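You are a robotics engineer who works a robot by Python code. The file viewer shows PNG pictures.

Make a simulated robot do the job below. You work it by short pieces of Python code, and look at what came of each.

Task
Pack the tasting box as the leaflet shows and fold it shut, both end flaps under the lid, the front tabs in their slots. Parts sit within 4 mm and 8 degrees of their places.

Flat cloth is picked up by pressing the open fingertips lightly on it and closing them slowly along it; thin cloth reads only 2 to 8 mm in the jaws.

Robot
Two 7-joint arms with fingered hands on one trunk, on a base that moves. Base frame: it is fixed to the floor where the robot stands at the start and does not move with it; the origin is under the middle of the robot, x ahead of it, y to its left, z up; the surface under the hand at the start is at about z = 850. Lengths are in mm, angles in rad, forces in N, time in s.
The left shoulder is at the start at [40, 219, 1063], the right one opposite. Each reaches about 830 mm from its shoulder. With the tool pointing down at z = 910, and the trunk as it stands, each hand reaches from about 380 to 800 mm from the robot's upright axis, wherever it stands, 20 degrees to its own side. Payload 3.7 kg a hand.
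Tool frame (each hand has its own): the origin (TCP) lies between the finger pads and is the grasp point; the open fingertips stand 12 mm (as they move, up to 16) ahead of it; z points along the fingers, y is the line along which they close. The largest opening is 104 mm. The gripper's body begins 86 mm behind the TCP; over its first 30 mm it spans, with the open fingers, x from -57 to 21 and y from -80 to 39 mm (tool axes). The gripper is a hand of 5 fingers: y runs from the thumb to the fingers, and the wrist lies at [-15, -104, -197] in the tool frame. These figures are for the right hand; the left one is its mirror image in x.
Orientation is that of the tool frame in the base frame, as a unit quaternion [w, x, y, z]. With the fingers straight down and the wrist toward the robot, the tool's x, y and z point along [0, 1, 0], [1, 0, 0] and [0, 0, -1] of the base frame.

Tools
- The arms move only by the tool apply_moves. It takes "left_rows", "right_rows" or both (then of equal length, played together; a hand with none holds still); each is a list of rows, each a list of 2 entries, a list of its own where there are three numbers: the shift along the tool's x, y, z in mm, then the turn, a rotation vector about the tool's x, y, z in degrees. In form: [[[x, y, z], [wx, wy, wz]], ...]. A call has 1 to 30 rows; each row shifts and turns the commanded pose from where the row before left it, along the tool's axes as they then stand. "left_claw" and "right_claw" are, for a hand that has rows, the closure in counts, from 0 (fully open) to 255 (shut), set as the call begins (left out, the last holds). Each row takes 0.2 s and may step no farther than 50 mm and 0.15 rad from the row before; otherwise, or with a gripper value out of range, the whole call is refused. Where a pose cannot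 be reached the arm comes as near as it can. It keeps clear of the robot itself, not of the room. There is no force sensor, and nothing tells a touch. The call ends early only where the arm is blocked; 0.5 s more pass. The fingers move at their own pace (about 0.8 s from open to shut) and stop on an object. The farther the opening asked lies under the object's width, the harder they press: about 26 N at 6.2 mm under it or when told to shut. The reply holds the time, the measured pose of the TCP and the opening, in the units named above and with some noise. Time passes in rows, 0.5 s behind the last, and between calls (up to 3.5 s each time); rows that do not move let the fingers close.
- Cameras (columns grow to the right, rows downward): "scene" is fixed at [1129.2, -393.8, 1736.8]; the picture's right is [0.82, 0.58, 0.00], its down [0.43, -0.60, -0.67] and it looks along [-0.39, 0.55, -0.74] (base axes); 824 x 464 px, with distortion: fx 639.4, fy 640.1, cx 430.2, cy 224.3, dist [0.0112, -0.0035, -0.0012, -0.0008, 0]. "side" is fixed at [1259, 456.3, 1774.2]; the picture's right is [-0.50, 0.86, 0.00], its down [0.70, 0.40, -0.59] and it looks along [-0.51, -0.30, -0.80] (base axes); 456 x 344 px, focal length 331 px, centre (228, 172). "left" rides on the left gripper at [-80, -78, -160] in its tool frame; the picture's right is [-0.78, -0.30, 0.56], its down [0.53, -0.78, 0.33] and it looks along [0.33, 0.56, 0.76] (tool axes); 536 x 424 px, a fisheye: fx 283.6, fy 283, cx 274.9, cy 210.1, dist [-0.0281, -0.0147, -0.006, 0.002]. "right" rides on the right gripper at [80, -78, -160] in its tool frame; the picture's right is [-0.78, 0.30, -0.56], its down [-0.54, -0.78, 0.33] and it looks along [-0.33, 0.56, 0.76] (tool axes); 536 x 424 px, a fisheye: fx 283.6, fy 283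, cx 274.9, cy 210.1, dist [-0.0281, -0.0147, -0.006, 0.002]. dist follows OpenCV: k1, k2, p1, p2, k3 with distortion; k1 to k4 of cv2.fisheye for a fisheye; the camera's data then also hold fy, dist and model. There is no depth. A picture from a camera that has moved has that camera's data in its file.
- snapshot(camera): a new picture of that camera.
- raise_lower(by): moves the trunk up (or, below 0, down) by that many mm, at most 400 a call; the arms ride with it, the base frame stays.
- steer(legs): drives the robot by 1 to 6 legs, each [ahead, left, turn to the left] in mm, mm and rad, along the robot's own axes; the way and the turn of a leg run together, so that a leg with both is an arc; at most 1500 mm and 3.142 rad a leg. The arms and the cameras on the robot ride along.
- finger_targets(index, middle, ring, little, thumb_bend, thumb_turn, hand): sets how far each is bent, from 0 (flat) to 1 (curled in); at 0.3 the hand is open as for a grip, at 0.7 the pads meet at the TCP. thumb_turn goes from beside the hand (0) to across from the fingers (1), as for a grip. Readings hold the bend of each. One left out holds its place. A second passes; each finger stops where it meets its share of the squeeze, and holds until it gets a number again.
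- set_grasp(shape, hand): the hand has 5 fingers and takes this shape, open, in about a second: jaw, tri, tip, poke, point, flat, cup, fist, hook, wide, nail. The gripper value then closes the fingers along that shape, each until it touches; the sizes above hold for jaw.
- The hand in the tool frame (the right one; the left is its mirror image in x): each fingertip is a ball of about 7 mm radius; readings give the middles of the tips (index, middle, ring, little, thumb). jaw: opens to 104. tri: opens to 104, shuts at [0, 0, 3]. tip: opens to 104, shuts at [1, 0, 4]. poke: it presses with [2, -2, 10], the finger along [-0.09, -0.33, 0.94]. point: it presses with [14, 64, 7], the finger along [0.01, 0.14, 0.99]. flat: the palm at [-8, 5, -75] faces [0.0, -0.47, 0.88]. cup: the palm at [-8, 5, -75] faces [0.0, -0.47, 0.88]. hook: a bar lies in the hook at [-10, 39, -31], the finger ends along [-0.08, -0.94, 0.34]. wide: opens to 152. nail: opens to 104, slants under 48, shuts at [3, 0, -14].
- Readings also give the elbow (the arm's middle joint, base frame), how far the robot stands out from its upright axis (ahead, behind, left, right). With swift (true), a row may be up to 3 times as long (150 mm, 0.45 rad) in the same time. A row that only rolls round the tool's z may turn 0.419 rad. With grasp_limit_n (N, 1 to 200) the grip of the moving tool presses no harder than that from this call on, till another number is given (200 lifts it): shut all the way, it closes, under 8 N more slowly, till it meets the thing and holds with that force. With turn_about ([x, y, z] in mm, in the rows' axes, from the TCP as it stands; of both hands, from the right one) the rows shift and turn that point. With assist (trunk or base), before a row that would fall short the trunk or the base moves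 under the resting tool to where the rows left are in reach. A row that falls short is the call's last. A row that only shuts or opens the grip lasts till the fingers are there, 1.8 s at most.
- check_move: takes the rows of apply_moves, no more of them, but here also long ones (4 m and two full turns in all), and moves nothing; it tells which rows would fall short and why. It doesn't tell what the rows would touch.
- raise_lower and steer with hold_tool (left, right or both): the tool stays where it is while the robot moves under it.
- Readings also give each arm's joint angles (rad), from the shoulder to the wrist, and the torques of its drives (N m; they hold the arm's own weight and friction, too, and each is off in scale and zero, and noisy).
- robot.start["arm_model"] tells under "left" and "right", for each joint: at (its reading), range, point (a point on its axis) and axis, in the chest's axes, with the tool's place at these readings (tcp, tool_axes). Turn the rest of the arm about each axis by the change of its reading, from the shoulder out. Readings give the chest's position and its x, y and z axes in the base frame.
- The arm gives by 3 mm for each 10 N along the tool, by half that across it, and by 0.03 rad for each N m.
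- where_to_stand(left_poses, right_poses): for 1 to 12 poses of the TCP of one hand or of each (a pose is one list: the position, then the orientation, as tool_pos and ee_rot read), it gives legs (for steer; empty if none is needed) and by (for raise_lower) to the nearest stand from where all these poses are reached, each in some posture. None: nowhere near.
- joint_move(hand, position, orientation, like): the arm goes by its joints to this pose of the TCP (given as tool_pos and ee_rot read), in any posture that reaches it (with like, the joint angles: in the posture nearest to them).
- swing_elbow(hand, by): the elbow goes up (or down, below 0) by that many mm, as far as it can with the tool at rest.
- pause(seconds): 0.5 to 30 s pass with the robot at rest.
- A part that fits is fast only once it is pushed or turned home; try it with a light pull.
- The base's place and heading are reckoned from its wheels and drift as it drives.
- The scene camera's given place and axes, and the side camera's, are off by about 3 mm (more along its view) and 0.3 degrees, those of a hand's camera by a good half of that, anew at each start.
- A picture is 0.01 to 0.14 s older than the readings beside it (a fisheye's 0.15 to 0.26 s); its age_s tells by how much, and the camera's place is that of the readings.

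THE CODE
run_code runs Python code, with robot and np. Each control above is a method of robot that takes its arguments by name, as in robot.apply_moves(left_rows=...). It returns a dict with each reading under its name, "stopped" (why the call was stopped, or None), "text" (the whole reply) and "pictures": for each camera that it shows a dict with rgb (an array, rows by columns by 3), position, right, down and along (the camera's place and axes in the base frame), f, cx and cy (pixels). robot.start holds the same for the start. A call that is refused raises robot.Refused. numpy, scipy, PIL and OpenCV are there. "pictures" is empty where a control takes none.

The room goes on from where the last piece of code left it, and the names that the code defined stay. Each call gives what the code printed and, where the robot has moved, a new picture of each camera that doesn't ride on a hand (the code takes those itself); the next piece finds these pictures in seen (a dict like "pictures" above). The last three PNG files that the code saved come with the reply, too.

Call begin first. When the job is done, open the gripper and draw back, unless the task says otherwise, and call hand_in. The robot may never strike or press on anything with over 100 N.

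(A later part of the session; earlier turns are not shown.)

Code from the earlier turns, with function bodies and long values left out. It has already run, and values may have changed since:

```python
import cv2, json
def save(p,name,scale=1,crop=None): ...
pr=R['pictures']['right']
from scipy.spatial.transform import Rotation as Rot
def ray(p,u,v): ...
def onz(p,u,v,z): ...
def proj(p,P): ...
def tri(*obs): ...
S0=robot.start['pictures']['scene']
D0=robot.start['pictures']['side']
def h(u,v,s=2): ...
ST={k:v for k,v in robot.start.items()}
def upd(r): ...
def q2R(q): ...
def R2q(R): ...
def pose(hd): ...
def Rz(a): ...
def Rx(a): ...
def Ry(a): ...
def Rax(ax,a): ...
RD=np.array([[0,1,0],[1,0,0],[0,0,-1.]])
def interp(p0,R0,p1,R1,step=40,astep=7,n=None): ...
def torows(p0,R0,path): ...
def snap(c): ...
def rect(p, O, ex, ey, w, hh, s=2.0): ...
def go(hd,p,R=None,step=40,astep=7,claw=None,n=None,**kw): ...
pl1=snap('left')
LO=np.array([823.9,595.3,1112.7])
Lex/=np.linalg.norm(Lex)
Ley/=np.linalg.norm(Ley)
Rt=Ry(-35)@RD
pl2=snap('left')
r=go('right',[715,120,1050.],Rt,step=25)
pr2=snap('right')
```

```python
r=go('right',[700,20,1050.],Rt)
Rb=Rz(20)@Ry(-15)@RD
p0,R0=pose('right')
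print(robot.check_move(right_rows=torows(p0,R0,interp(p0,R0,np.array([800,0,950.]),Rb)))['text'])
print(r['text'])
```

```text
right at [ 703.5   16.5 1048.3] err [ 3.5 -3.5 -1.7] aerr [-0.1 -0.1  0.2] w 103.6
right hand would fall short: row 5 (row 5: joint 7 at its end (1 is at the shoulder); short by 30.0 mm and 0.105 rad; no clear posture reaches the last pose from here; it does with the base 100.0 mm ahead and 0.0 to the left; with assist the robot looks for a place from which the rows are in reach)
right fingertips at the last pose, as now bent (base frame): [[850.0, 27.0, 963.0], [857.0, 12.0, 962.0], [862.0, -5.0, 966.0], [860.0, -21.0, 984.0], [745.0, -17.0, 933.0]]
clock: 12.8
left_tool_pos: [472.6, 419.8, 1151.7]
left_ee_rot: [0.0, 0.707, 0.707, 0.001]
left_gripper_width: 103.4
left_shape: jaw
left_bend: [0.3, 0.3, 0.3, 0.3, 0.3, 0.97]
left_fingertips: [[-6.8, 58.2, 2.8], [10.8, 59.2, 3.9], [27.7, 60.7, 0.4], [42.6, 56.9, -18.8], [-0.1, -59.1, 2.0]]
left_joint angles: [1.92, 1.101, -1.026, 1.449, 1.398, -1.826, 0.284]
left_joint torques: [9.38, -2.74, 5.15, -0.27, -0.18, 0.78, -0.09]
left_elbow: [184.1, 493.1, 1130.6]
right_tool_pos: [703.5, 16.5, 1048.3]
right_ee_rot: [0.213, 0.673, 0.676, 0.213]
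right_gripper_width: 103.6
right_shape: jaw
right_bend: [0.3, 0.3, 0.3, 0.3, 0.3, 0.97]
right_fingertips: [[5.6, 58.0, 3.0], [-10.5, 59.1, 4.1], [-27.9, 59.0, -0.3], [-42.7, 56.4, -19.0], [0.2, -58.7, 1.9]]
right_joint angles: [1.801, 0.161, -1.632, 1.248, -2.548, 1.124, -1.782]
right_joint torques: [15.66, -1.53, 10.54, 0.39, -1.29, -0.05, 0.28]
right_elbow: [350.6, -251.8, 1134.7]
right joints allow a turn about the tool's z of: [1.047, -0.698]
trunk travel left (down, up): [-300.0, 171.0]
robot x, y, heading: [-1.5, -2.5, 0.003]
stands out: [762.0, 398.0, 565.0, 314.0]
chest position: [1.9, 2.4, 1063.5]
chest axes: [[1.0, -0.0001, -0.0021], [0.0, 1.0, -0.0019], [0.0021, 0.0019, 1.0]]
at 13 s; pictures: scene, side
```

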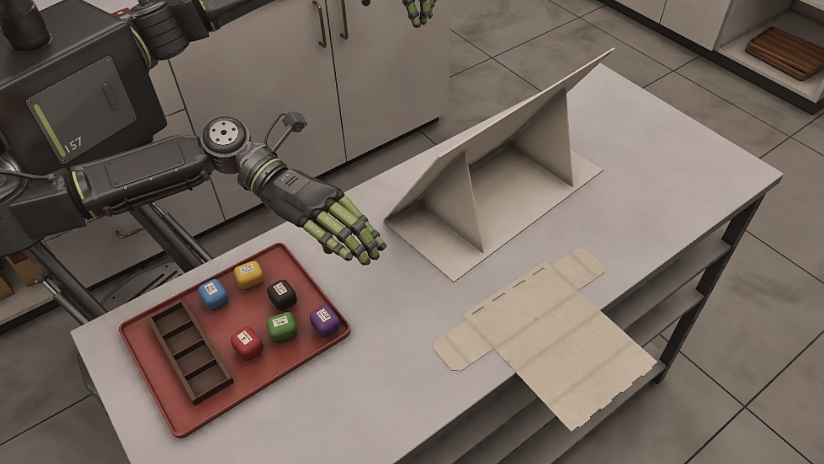

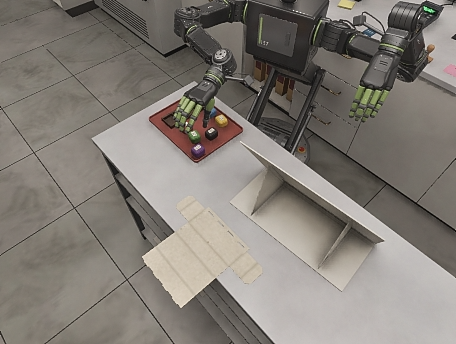

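```python
TA=-17.5
eu=Rz(TA)@np.array([0,1,0.]); ev=Rz(TA)@np.array([1,0,0.]); ez=np.array([0,0,1.])
def T(v,u,z): return v*ev+u*eu+z*ez
def toT(P): P=np.array(P,float); return np.array([P@ev,P@eu,P[2]])
def top(p,v0,v1,u0,u1,z=850,s=3,grid=20):
    # view from above: +v up, +u to the left
    im=rect(p,T(v1,u1,z),-eu,-ev,u1-u0,v1-v0,s).copy()
    if grid:
        for u in range(int(np.ceil(u0/grid))*grid,int(u1),grid):
            x=int((u1-u)*s); cv2.line(im,(x,0),(x,8),(255,255,0),1); cv2.putText(im,str(u),(x-12,20),cv2.FONT_HERSHEY_SIMPLEX,0.35,(255,255,0),1)
        for v in range(int(np.ceil(v0/grid))*grid,int(v1),grid):
            y=int((v1-v)*s); cv2.line(im,(0,y),(8,y),(255,255,0),1); cv2.putText(im,str(v),(10,y+4),cv2.FONT_HERSHEY_SIMPLEX,0.35,(255,255,0),1)
    return im
Rb=Rz(15)@Ry(-25)@RD
r=go('right',[790,20,960.],Rb,step=30)
pr3=snap('right'); save(pr3,'r.png',2)
save(top(pr3,700,1040,260,660),'t.png')
save(top(S0,700,1040,260,660),'t2.png')
```

```text
right at [788.5  23.6 961.4] err [-1.5  3.6  1.4] aerr [-0.2 -0.1 -0.2] w 103.6
at 15 s; pictures: scene, side, r.png, t.png, t2.png
```

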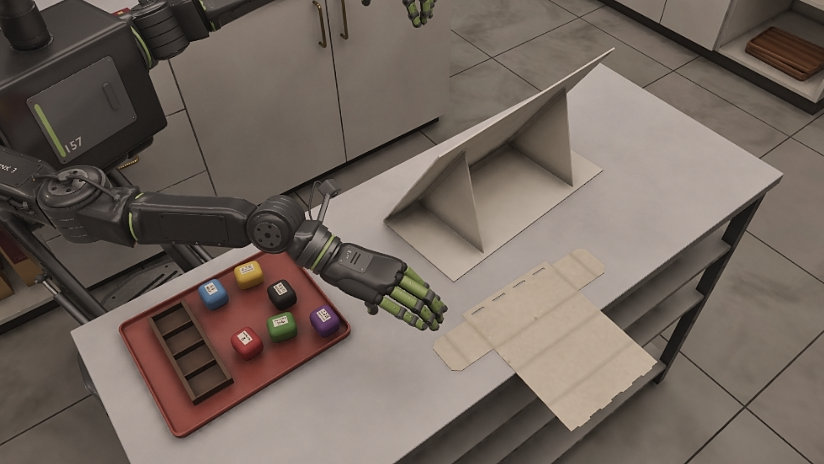

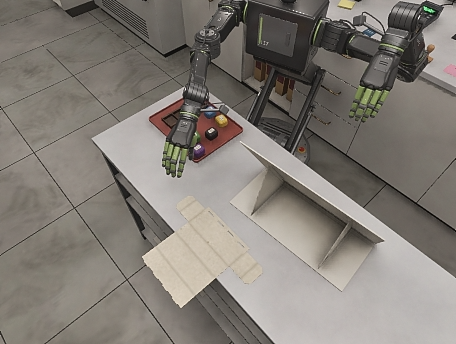

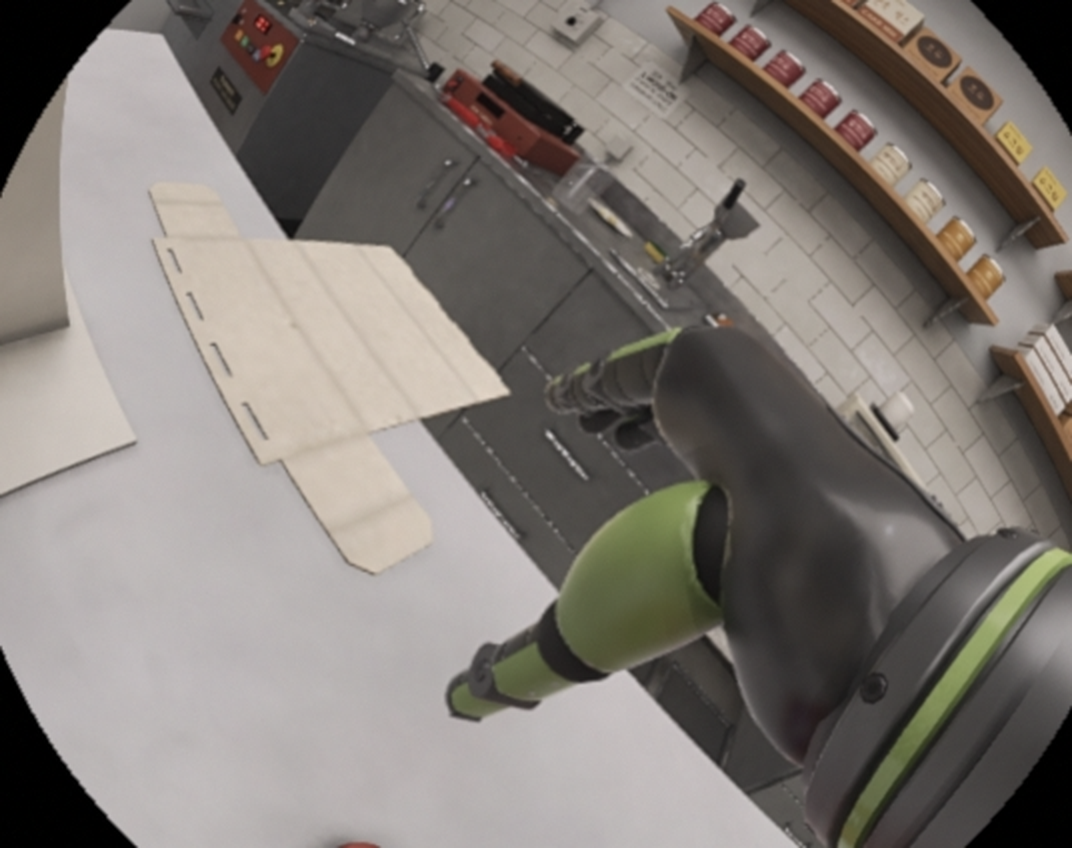

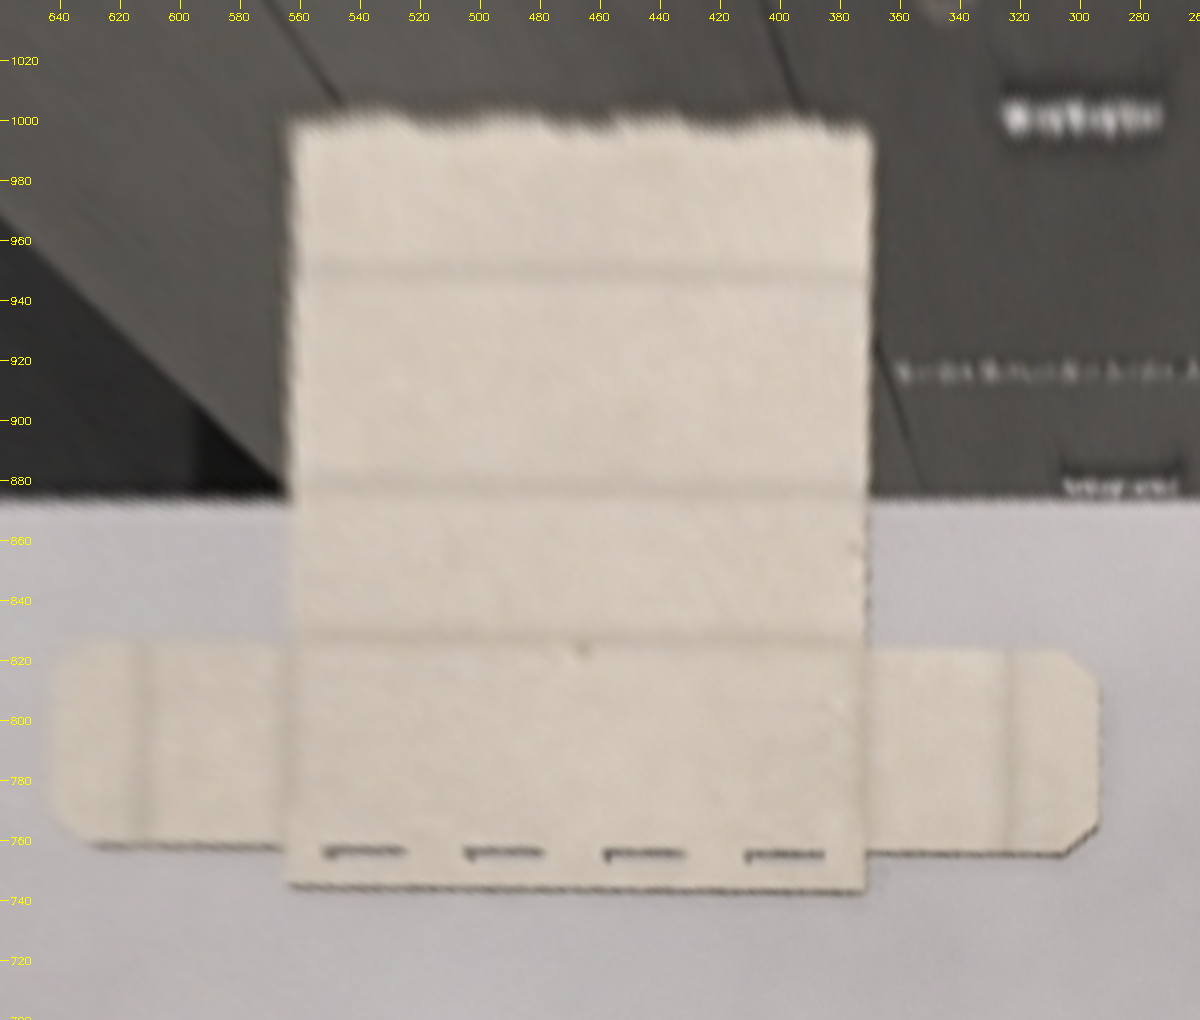

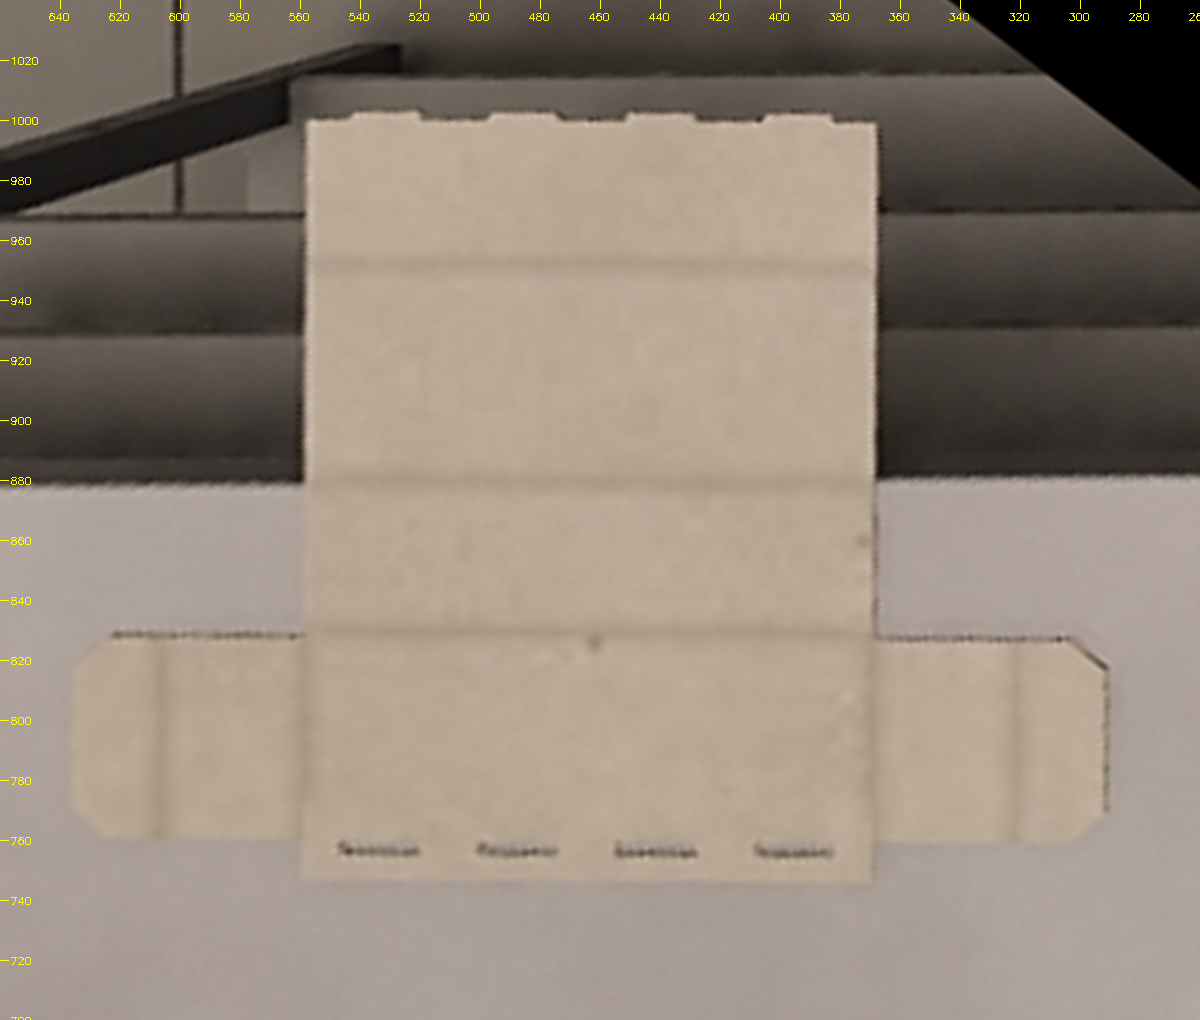

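```python
r=go('right',[640,-120,1060.],Rz(0)@Ry(-10)@RD,step=35)
r=go('right',[560,-190,990.],RD,step=35)
pr4=snap('right'); save(pr4,'r.png',2)
save(top(pr4,400,740,-140,240,z=886,s=3.2),'t.png')
def floor(p,s=0.25): 
    v0,v1,u0,u1=-800,2800,-1800,2000
    im=rect(p,T(v1,u1,0),-eu,-ev,u1-u0,v1-v0,s).copy()
    a,b=np.meshgrid((np.arange(im.shape[1])+.5)/s,(np.arange(im.shape[0])+.5)/s)
    P=T(v1,u1,0)-a[...,None]*eu-b[...,None]*ev
    d=P-np.array(p['position']); c=(d@np.array(p['along']))/np.linalg.norm(d,axis=2)
    im[c<0.45]=0
    for u in range(u0,u1,200):
        x=int((u1-u)*s); cv2.line(im,(x,0),(x,8),(255,255,0),1); cv2.putText(im,str(u),(x-12,20),cv2.FONT_HERSHEY_SIMPLEX,0.35,(255,255,0),1)
    for v in range(v0,v1,200):
        y=int((v1-v)*s); cv2.line(im,(0,y),(8,y),(255,255,0),1); cv2.putText(im,str(v),(10,y+4),cv2.FONT_HERSHEY_SIMPLEX,0.35,(255,255,0),1)
    cv2.rectangle(im,(int((u1-1094)*s),int((v1-878)*s)),(int((u1+158)*s),int((v1-390)*s)),(255,0,0),1)
    return im
save(np.hstack([floor(pr),floor(D0)]),'f.png')
```

```text
right at [ 638.3 -123.7 1058.1] err [-1.7 -3.7 -1.9] aerr [ 0.3  0.  -0.1] w 103.6
right at [ 561.4 -187.1  989.7] err [ 1.4  2.9 -0.3] aerr [-0.2  0.1 -0.1] w 103.6
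at 19 s; pictures: scene, side, r.png, t.png, f.png
```

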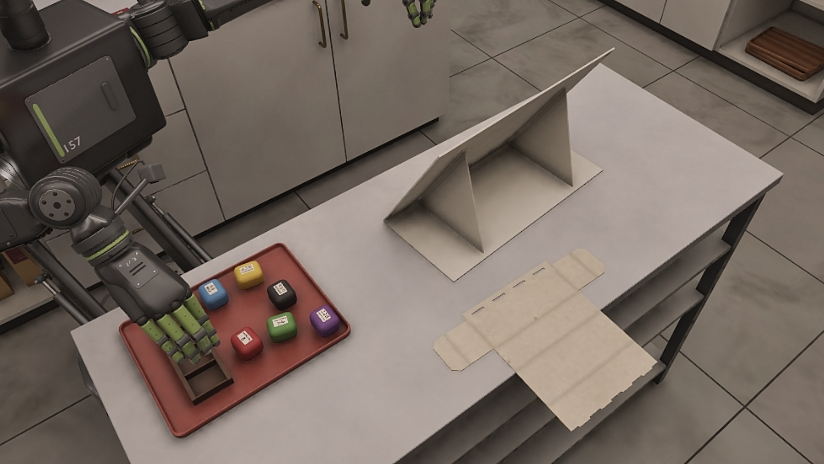

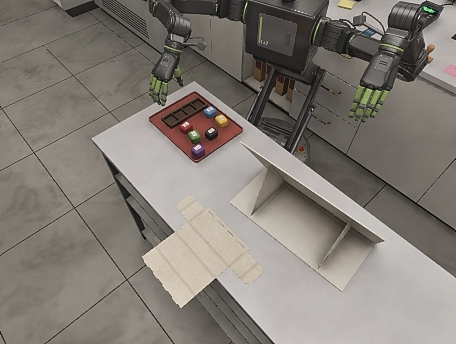

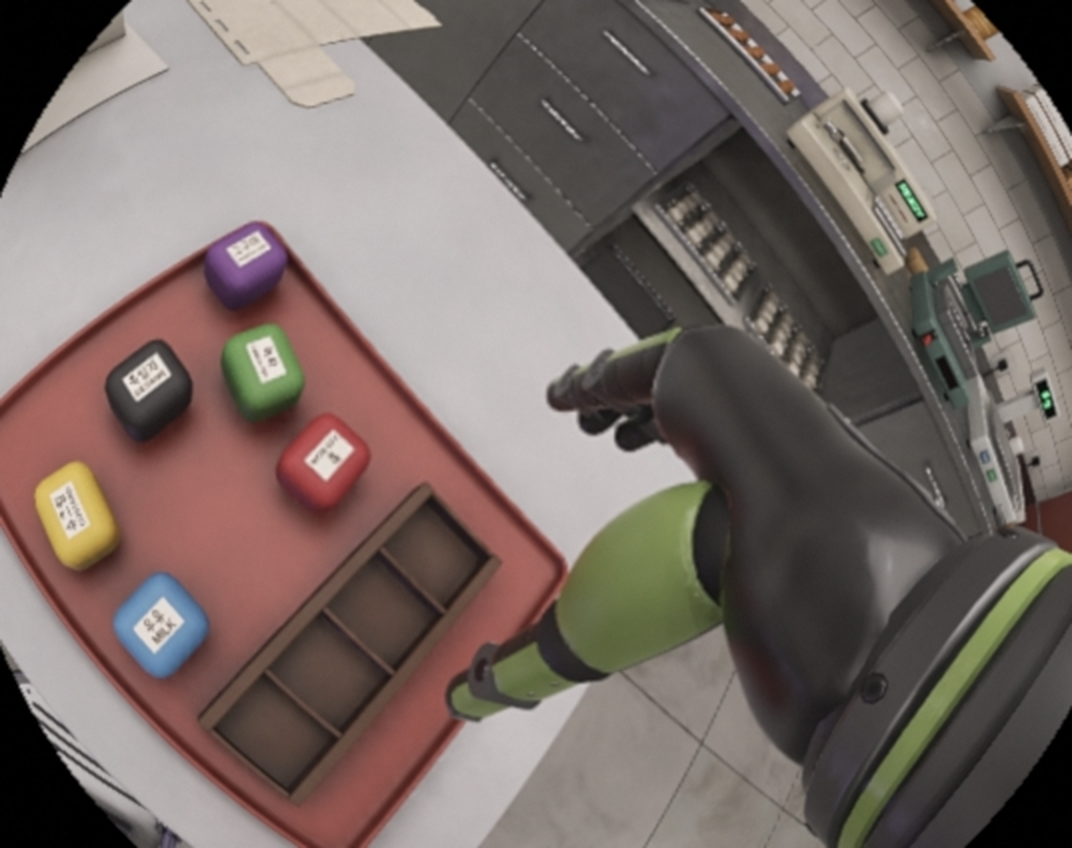

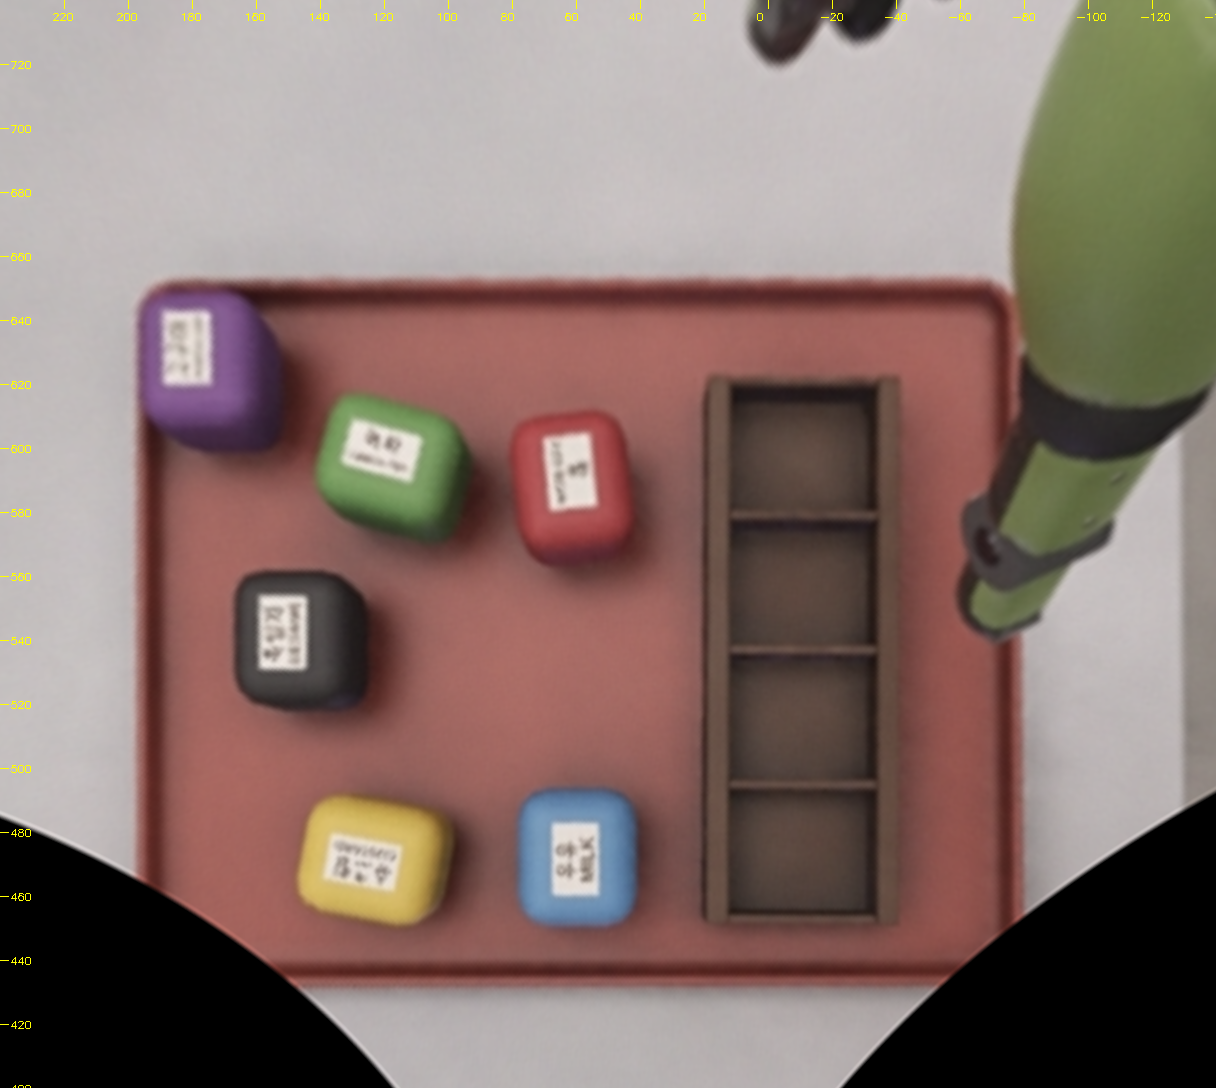

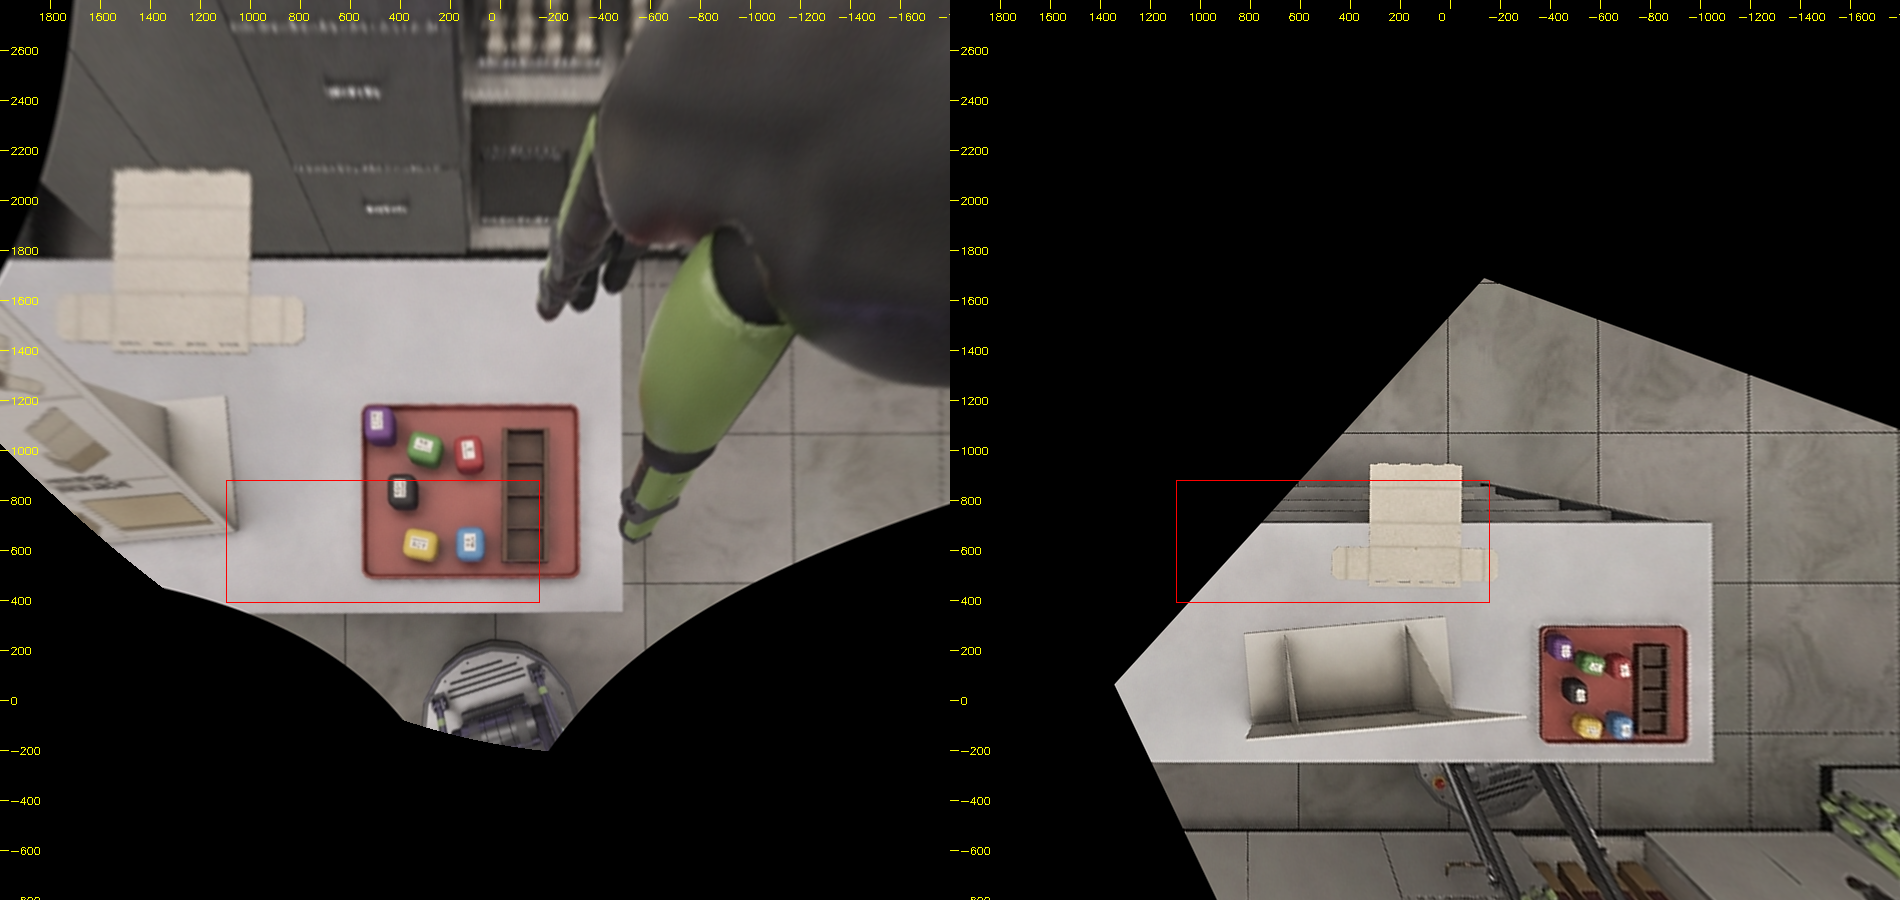

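```python
A=[];B=[];C=[]
for i in range(6):
    r=upd(robot.pause(seconds=0.5)); A.append(r['right_tool_pos']); B.append(r['robot x, y, heading']); C.append(r['chest position'])
    print(r['right_tool_pos'],r['right_ee_rot'],r['robot x, y, heading'],r['chest position'],r['right_joint angles'], snap('right')['position'])
print(np.std(A,0))
pr4b=snap('right')
r=go('right',[700,-130,990.],Rz(-10)@RD,step=35)
pr5=snap('right'); save(pr5,'r.png',2)
r=go('right',[450,-220,1000.],Rz(-10)@Ry(-15)@RD,step=35)
pr6=snap('right'); save(pr6,'r2.png',2)
save(S0,'s.png',5,(110,230,370,450))
```

```text
[561.5, -187.6, 989.9] [0.001, 0.708, 0.706, -0.002] [-1.5, -2.5, 0.003] [1.3, 0.4, 1064.3] [1.841, 0.771, -1.545, 1.703, -1.874, 1.379, -2.182] [ 483.9 -106.1 1150.7]
[561.5, -187.5, 990.0] [0.001, 0.708, 0.706, -0.002] [-1.5, -2.5, 0.003] [1.3, 0.4, 1064.3] [1.841, 0.771, -1.545, 1.703, -1.874, 1.379, -2.182] [ 483.9 -106.  1150.7]
[561.5, -187.4, 989.9] [0.001, 0.708, 0.706, -0.002] [-1.5, -2.5, 0.003] [1.3, 0.4, 1064.3] [1.841, 0.771, -1.545, 1.703, -1.874, 1.379, -2.182] [ 483.9 -105.9 1150.7]
[561.5, -187.4, 989.9] [0.001, 0.708, 0.706, -0.002] [-1.5, -2.5, 0.003] [1.3, 0.4, 1064.3] [1.841, 0.771, -1.545, 1.703, -1.874, 1.379, -2.182] [ 483.9 -105.9 1150.7]
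[561.5, -187.5, 989.9] [0.001, 0.708, 0.706, -0.002] [-1.5, -2.5, 0.003] [1.3, 0.4, 1064.3] [1.841, 0.771, -1.545, 1.703, -1.874, 1.379, -2.182] [ 483.9 -106.  1150.7]
[561.5, -187.5, 989.9] [0.001, 0.708, 0.706, -0.002] [-1.5, -2.5, 0.003] [1.3, 0.4, 1064.3] [1.841, 0.771, -1.545, 1.703, -1.874, 1.379, -2.182] [ 483.9 -106.  1150.7]
[0.  0.1 0. ]
right at [ 697.4 -129.6  989.6] err [-2.6  0.4 -0.4] aerr [0.2 0.1 0.3] w 103.6
right at [ 451.2 -218.8 1002.3] err [1.2 1.2 2.3] aerr [ 0.3 -0.2 -0.1] w 103.6
at 25 s; pictures: scene, side, r.png, r2.png, s.png
```

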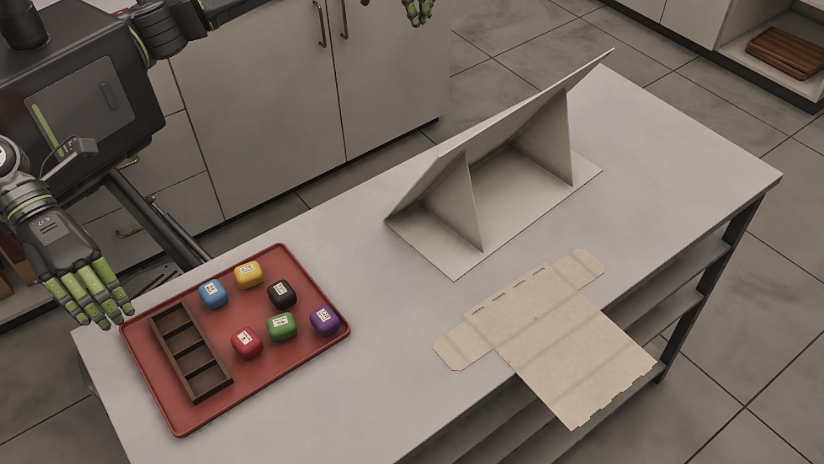

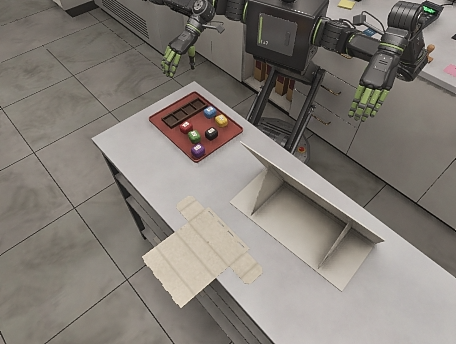

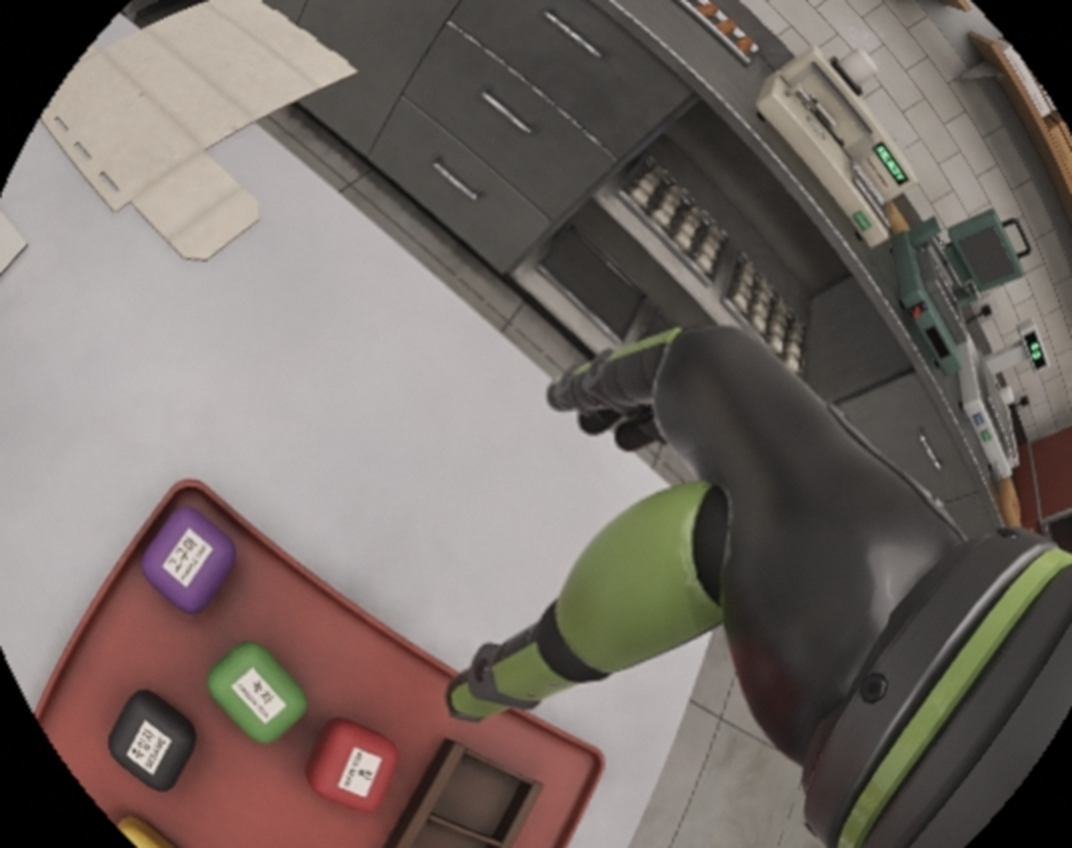

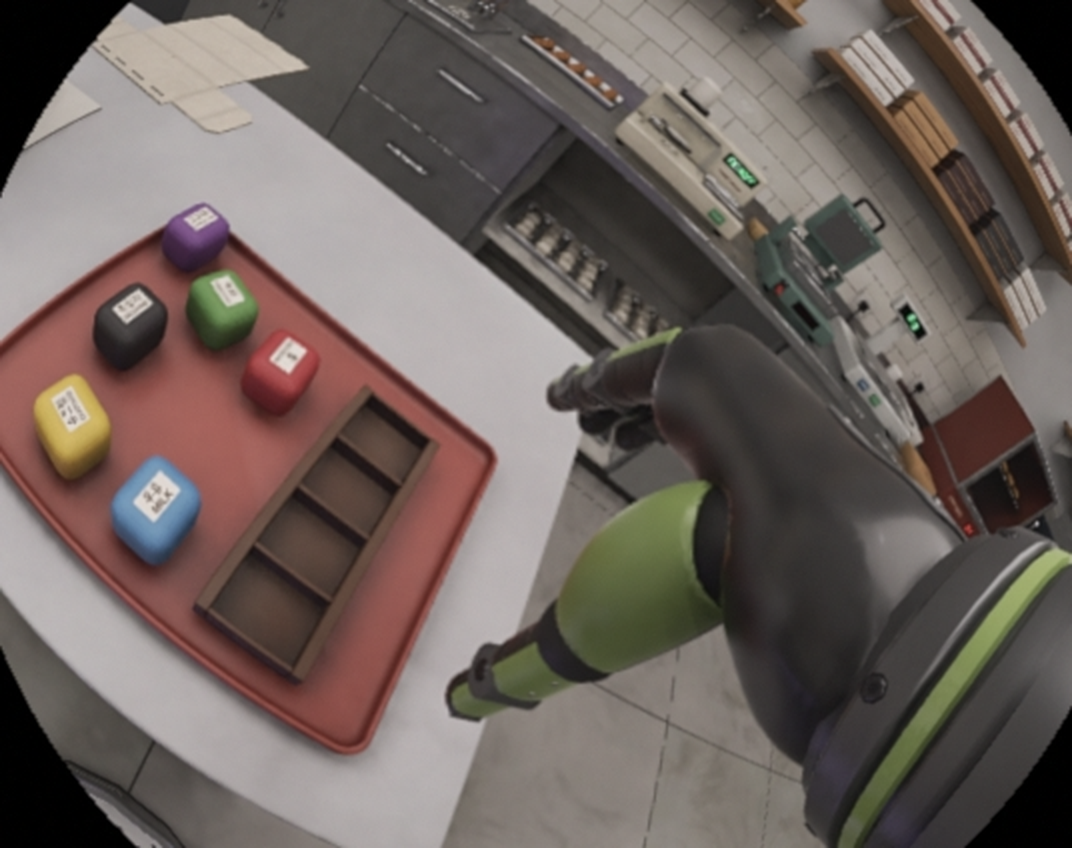

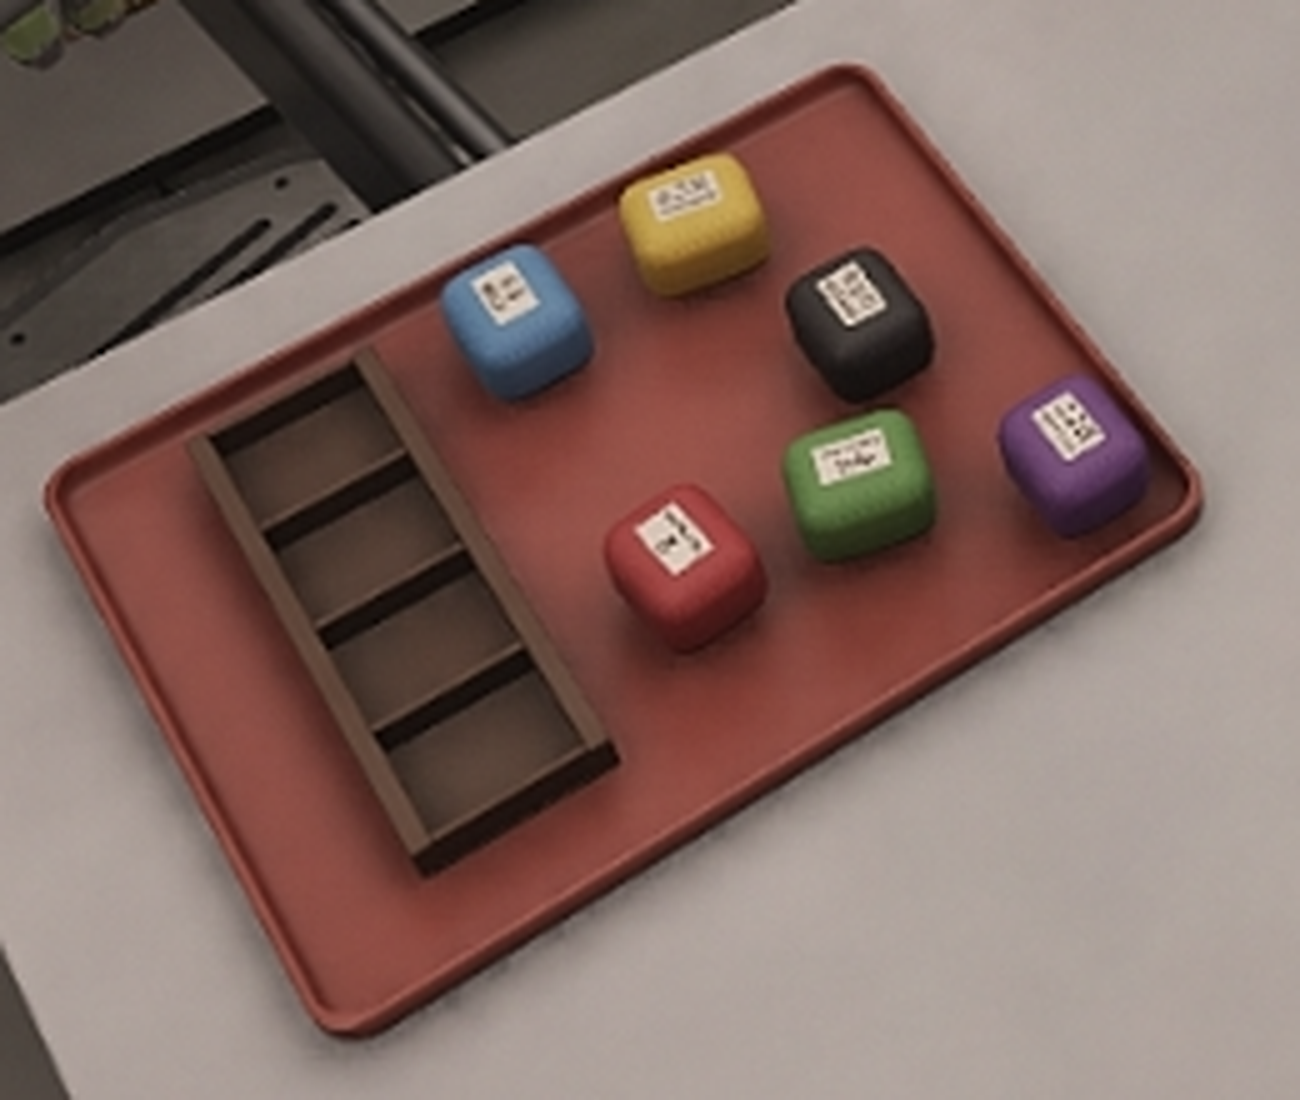

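```python
def label(p,v,u,z,W=26,s=6,dbg=None):
    im=top(p,v-W,v+W,u-W,u+W,z,s,0)
    g=im.min(2).astype(np.float32); g=cv2.GaussianBlur(g,(0,0),1.5)
    c=g[int((W-17)*s):int((W+17)*s),int((W-17)*s):int((W+17)*s)]
    th=(np.percentile(c,97)+np.percentile(c,25))/2
    m=(g>th).astype(np.uint8)
    m=cv2.morphologyEx(m,cv2.MORPH_CLOSE,np.ones((13,13),np.uint8))
    cs,_=cv2.findContours(m,cv2.RETR_EXTERNAL,cv2.CHAIN_APPROX_NONE)
    cs=[c for c in cs if cv2.contourArea(c)>60*s*s]
    c=min(cs,key=lambda c:np.linalg.norm(c[:,0].mean(0)-W*s))
    (x,y),(a,b),an=cv2.minAreaRect(c)
    bx=cv2.boxPoints(((x,y),(a,b),an)); e=bx[1]-bx[0]; e2=bx[2]-bx[1]
    if np.linalg.norm(e2)>np.linalg.norm(e): e=e2
    ang=np.degrees(np.arctan2(-e[0],-e[1])); ang=(ang+90)%180-90  # from +v toward +u
    if dbg is not None: im=im.copy(); cv2.polylines(im,[bx.astype(np.int32)],True,(0,255,255),1); dbg.append(im)
    return np.array([v+W-(y+.5)/s,u+W-(x+.5)/s,z]),ang,max(a,b)/s,min(a,b)/s
SW={}
dbg=[]
for n,(v,u) in dict(purple=(628,177),green=(597,119),red=(590,61),yellow=(470,124),blue=(471,60),black=(541,148)).items():
    obs=[]
    for nm,p in dict(pr4=pr4b,pr5=pr5,pr6=pr6,S0=S0,pr=pr).items():
        if nm=='pr5' and n in('yellow','blue'): continue
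        try:
            c,an,a,b=label(p,v,u,892,dbg=dbg if nm in('pr4','S0') else None)
            uv=proj(p,T(*c)); 
            if nm!='S0': obs.append((p,*uv))
            print('   ',nm,c,round(an,1),round(a,1),round(b,1))
        except Exception as e: print(nm,e)
    X,res=tri(*obs); print(n,toT(X),res); SW[n]=toT(X)
save(np.vstack([np.hstack(dbg[0::2]),np.hstack(dbg[1::2])]),'d.png',0.8)
for nm,o in dict(a=[(pr4b,*h(427,483)),(pr6,*h(366,386)),(pr5,*h(448,738))],b=[(pr4b,*h(501,561)),(pr6,*h(439,443)),(pr5,*h(543,784))],
   c=[(pr4b,*h(297,804)),(pr6,*h(299,679))],d=[(pr4b,*h(199,720)),(pr6,*h(194,605))],
   blankFR=[(pr3,*h(262,464)),(pr5,*h(116,211)),(pr6,*h(161,103)),(pr2,*h(334,613))],
   flap=[(pr3,*h(375,573)),(pr5,*h(206,260)),(pr2,*h(431,664))],
   lid=[(pr3,*h(510,394)),(pr5,*h(357,71)),(pr2,*h(449,482)),(pr6,*h(309,67))]).items():
    X,res=tri(*o); print(nm,toT(X),res)
```

```text
pr4 [629.  178.4 892. ] 0.0 22.8 15.0
    pr5 [630.8 181.2 892. ] 0.0 22.7 14.8
    pr6 [623.2 176.5 892. ] 0.0 23.0 15.2
    S0 [636.2 175.  892. ] 1.0 22.9 14.9
    pr [625.6 179.5 892. ] 0.0 24.3 16.2
purple [631.2 182.1 884.5] [1.5, 0.2, 0.2, 1.3]
    pr4 [597.4 118.7 892. ] 74.9 22.7 14.8
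    pr5 [599.3 121.4 892. ] 74.9 22.7 14.8
    pr6 [591.1 115.9 892. ] 75.7 23.5 15.4
    S0 [605.1 115.1 892. ] 75.3 23.0 15.7
    pr [594.3 119.7 892. ] 75.0 23.6 15.7
green [599.1 120.8 883.8] [1.5, 0.5, 0.7, 1.1]
    pr4 [590.8  61.1 892. ] 6.2 22.9 14.7
    pr5 [592.7  64.1 892. ] 6.6 22.8 14.7
    pr6 [584.2  57.8 892. ] 6.1 23.3 15.0
    S0 [598.8  57.4 892. ] 7.1 22.7 14.6
    pr [587.6  62.2 892. ] 6.6 23.6 15.7
red [592.4  61.5 883.3] [1.5, 0.7, 1.3, 1.6]
    pr4 [471.3 124.5 892. ] 79.4 22.8 14.9
    pr6 [464. 121. 892.] 79.4 23.4 15.2
    S0 [478.8 120.3 892. ] 78.4 23.4 16.2
    pr [468.4 125.3 892. ] 79.5 24.0 16.2
yellow [470.3 128.8 877.2] [0.3, 0.5, 0.7]
    pr4 [472.3  59.4 892. ] 0.0 22.7 14.7
    pr6 [465.   55.7 892. ] 0.0 22.8 15.2
    S0 [480.2  55.3 892. ] 0.0 24.0 15.5
    pr [469.3  60.2 892. ] 0.0 23.0 15.3
blue [471.5  60.5 876. ] [0.6, 0.6, 1.1]
    pr4 [541.6 148.9 892. ] 0.0 22.7 15.0
    pr5 [543.4 151.7 892. ] 0.0 22.7 14.5
    pr6 [534.8 146.1 892. ] 0.6 23.3 15.2
    S0 [549.  145.2 892. ] 0.9 23.0 15.0
    pr [538.5 149.9 892. ] 0.0 23.8 16.0
black [541.7 152.  883.5] [1.5, 0.7, 0.9, 0.4]
a [634.   15.  859.2] [1.8, 2.1, 3.7]
b [632.1 -48.6 863.8] [1.3, 0.9, 0.7]
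c [447.1 -49.4 855. ] [0.3, 0.3]
d [447.3  15.  849.7] [0.0, 0.0]
blankFR [743.5 372.7 853.1] [2.5, 3.4, 2.6, 2.1]
flap [768.6 296.5 847.3] [1.9, 2.8, 1.2]
lid [997.4 371.8 852. ] [4.2, 2.3, 3.3, 4.5]
at 25 s; pictures: d.png
```

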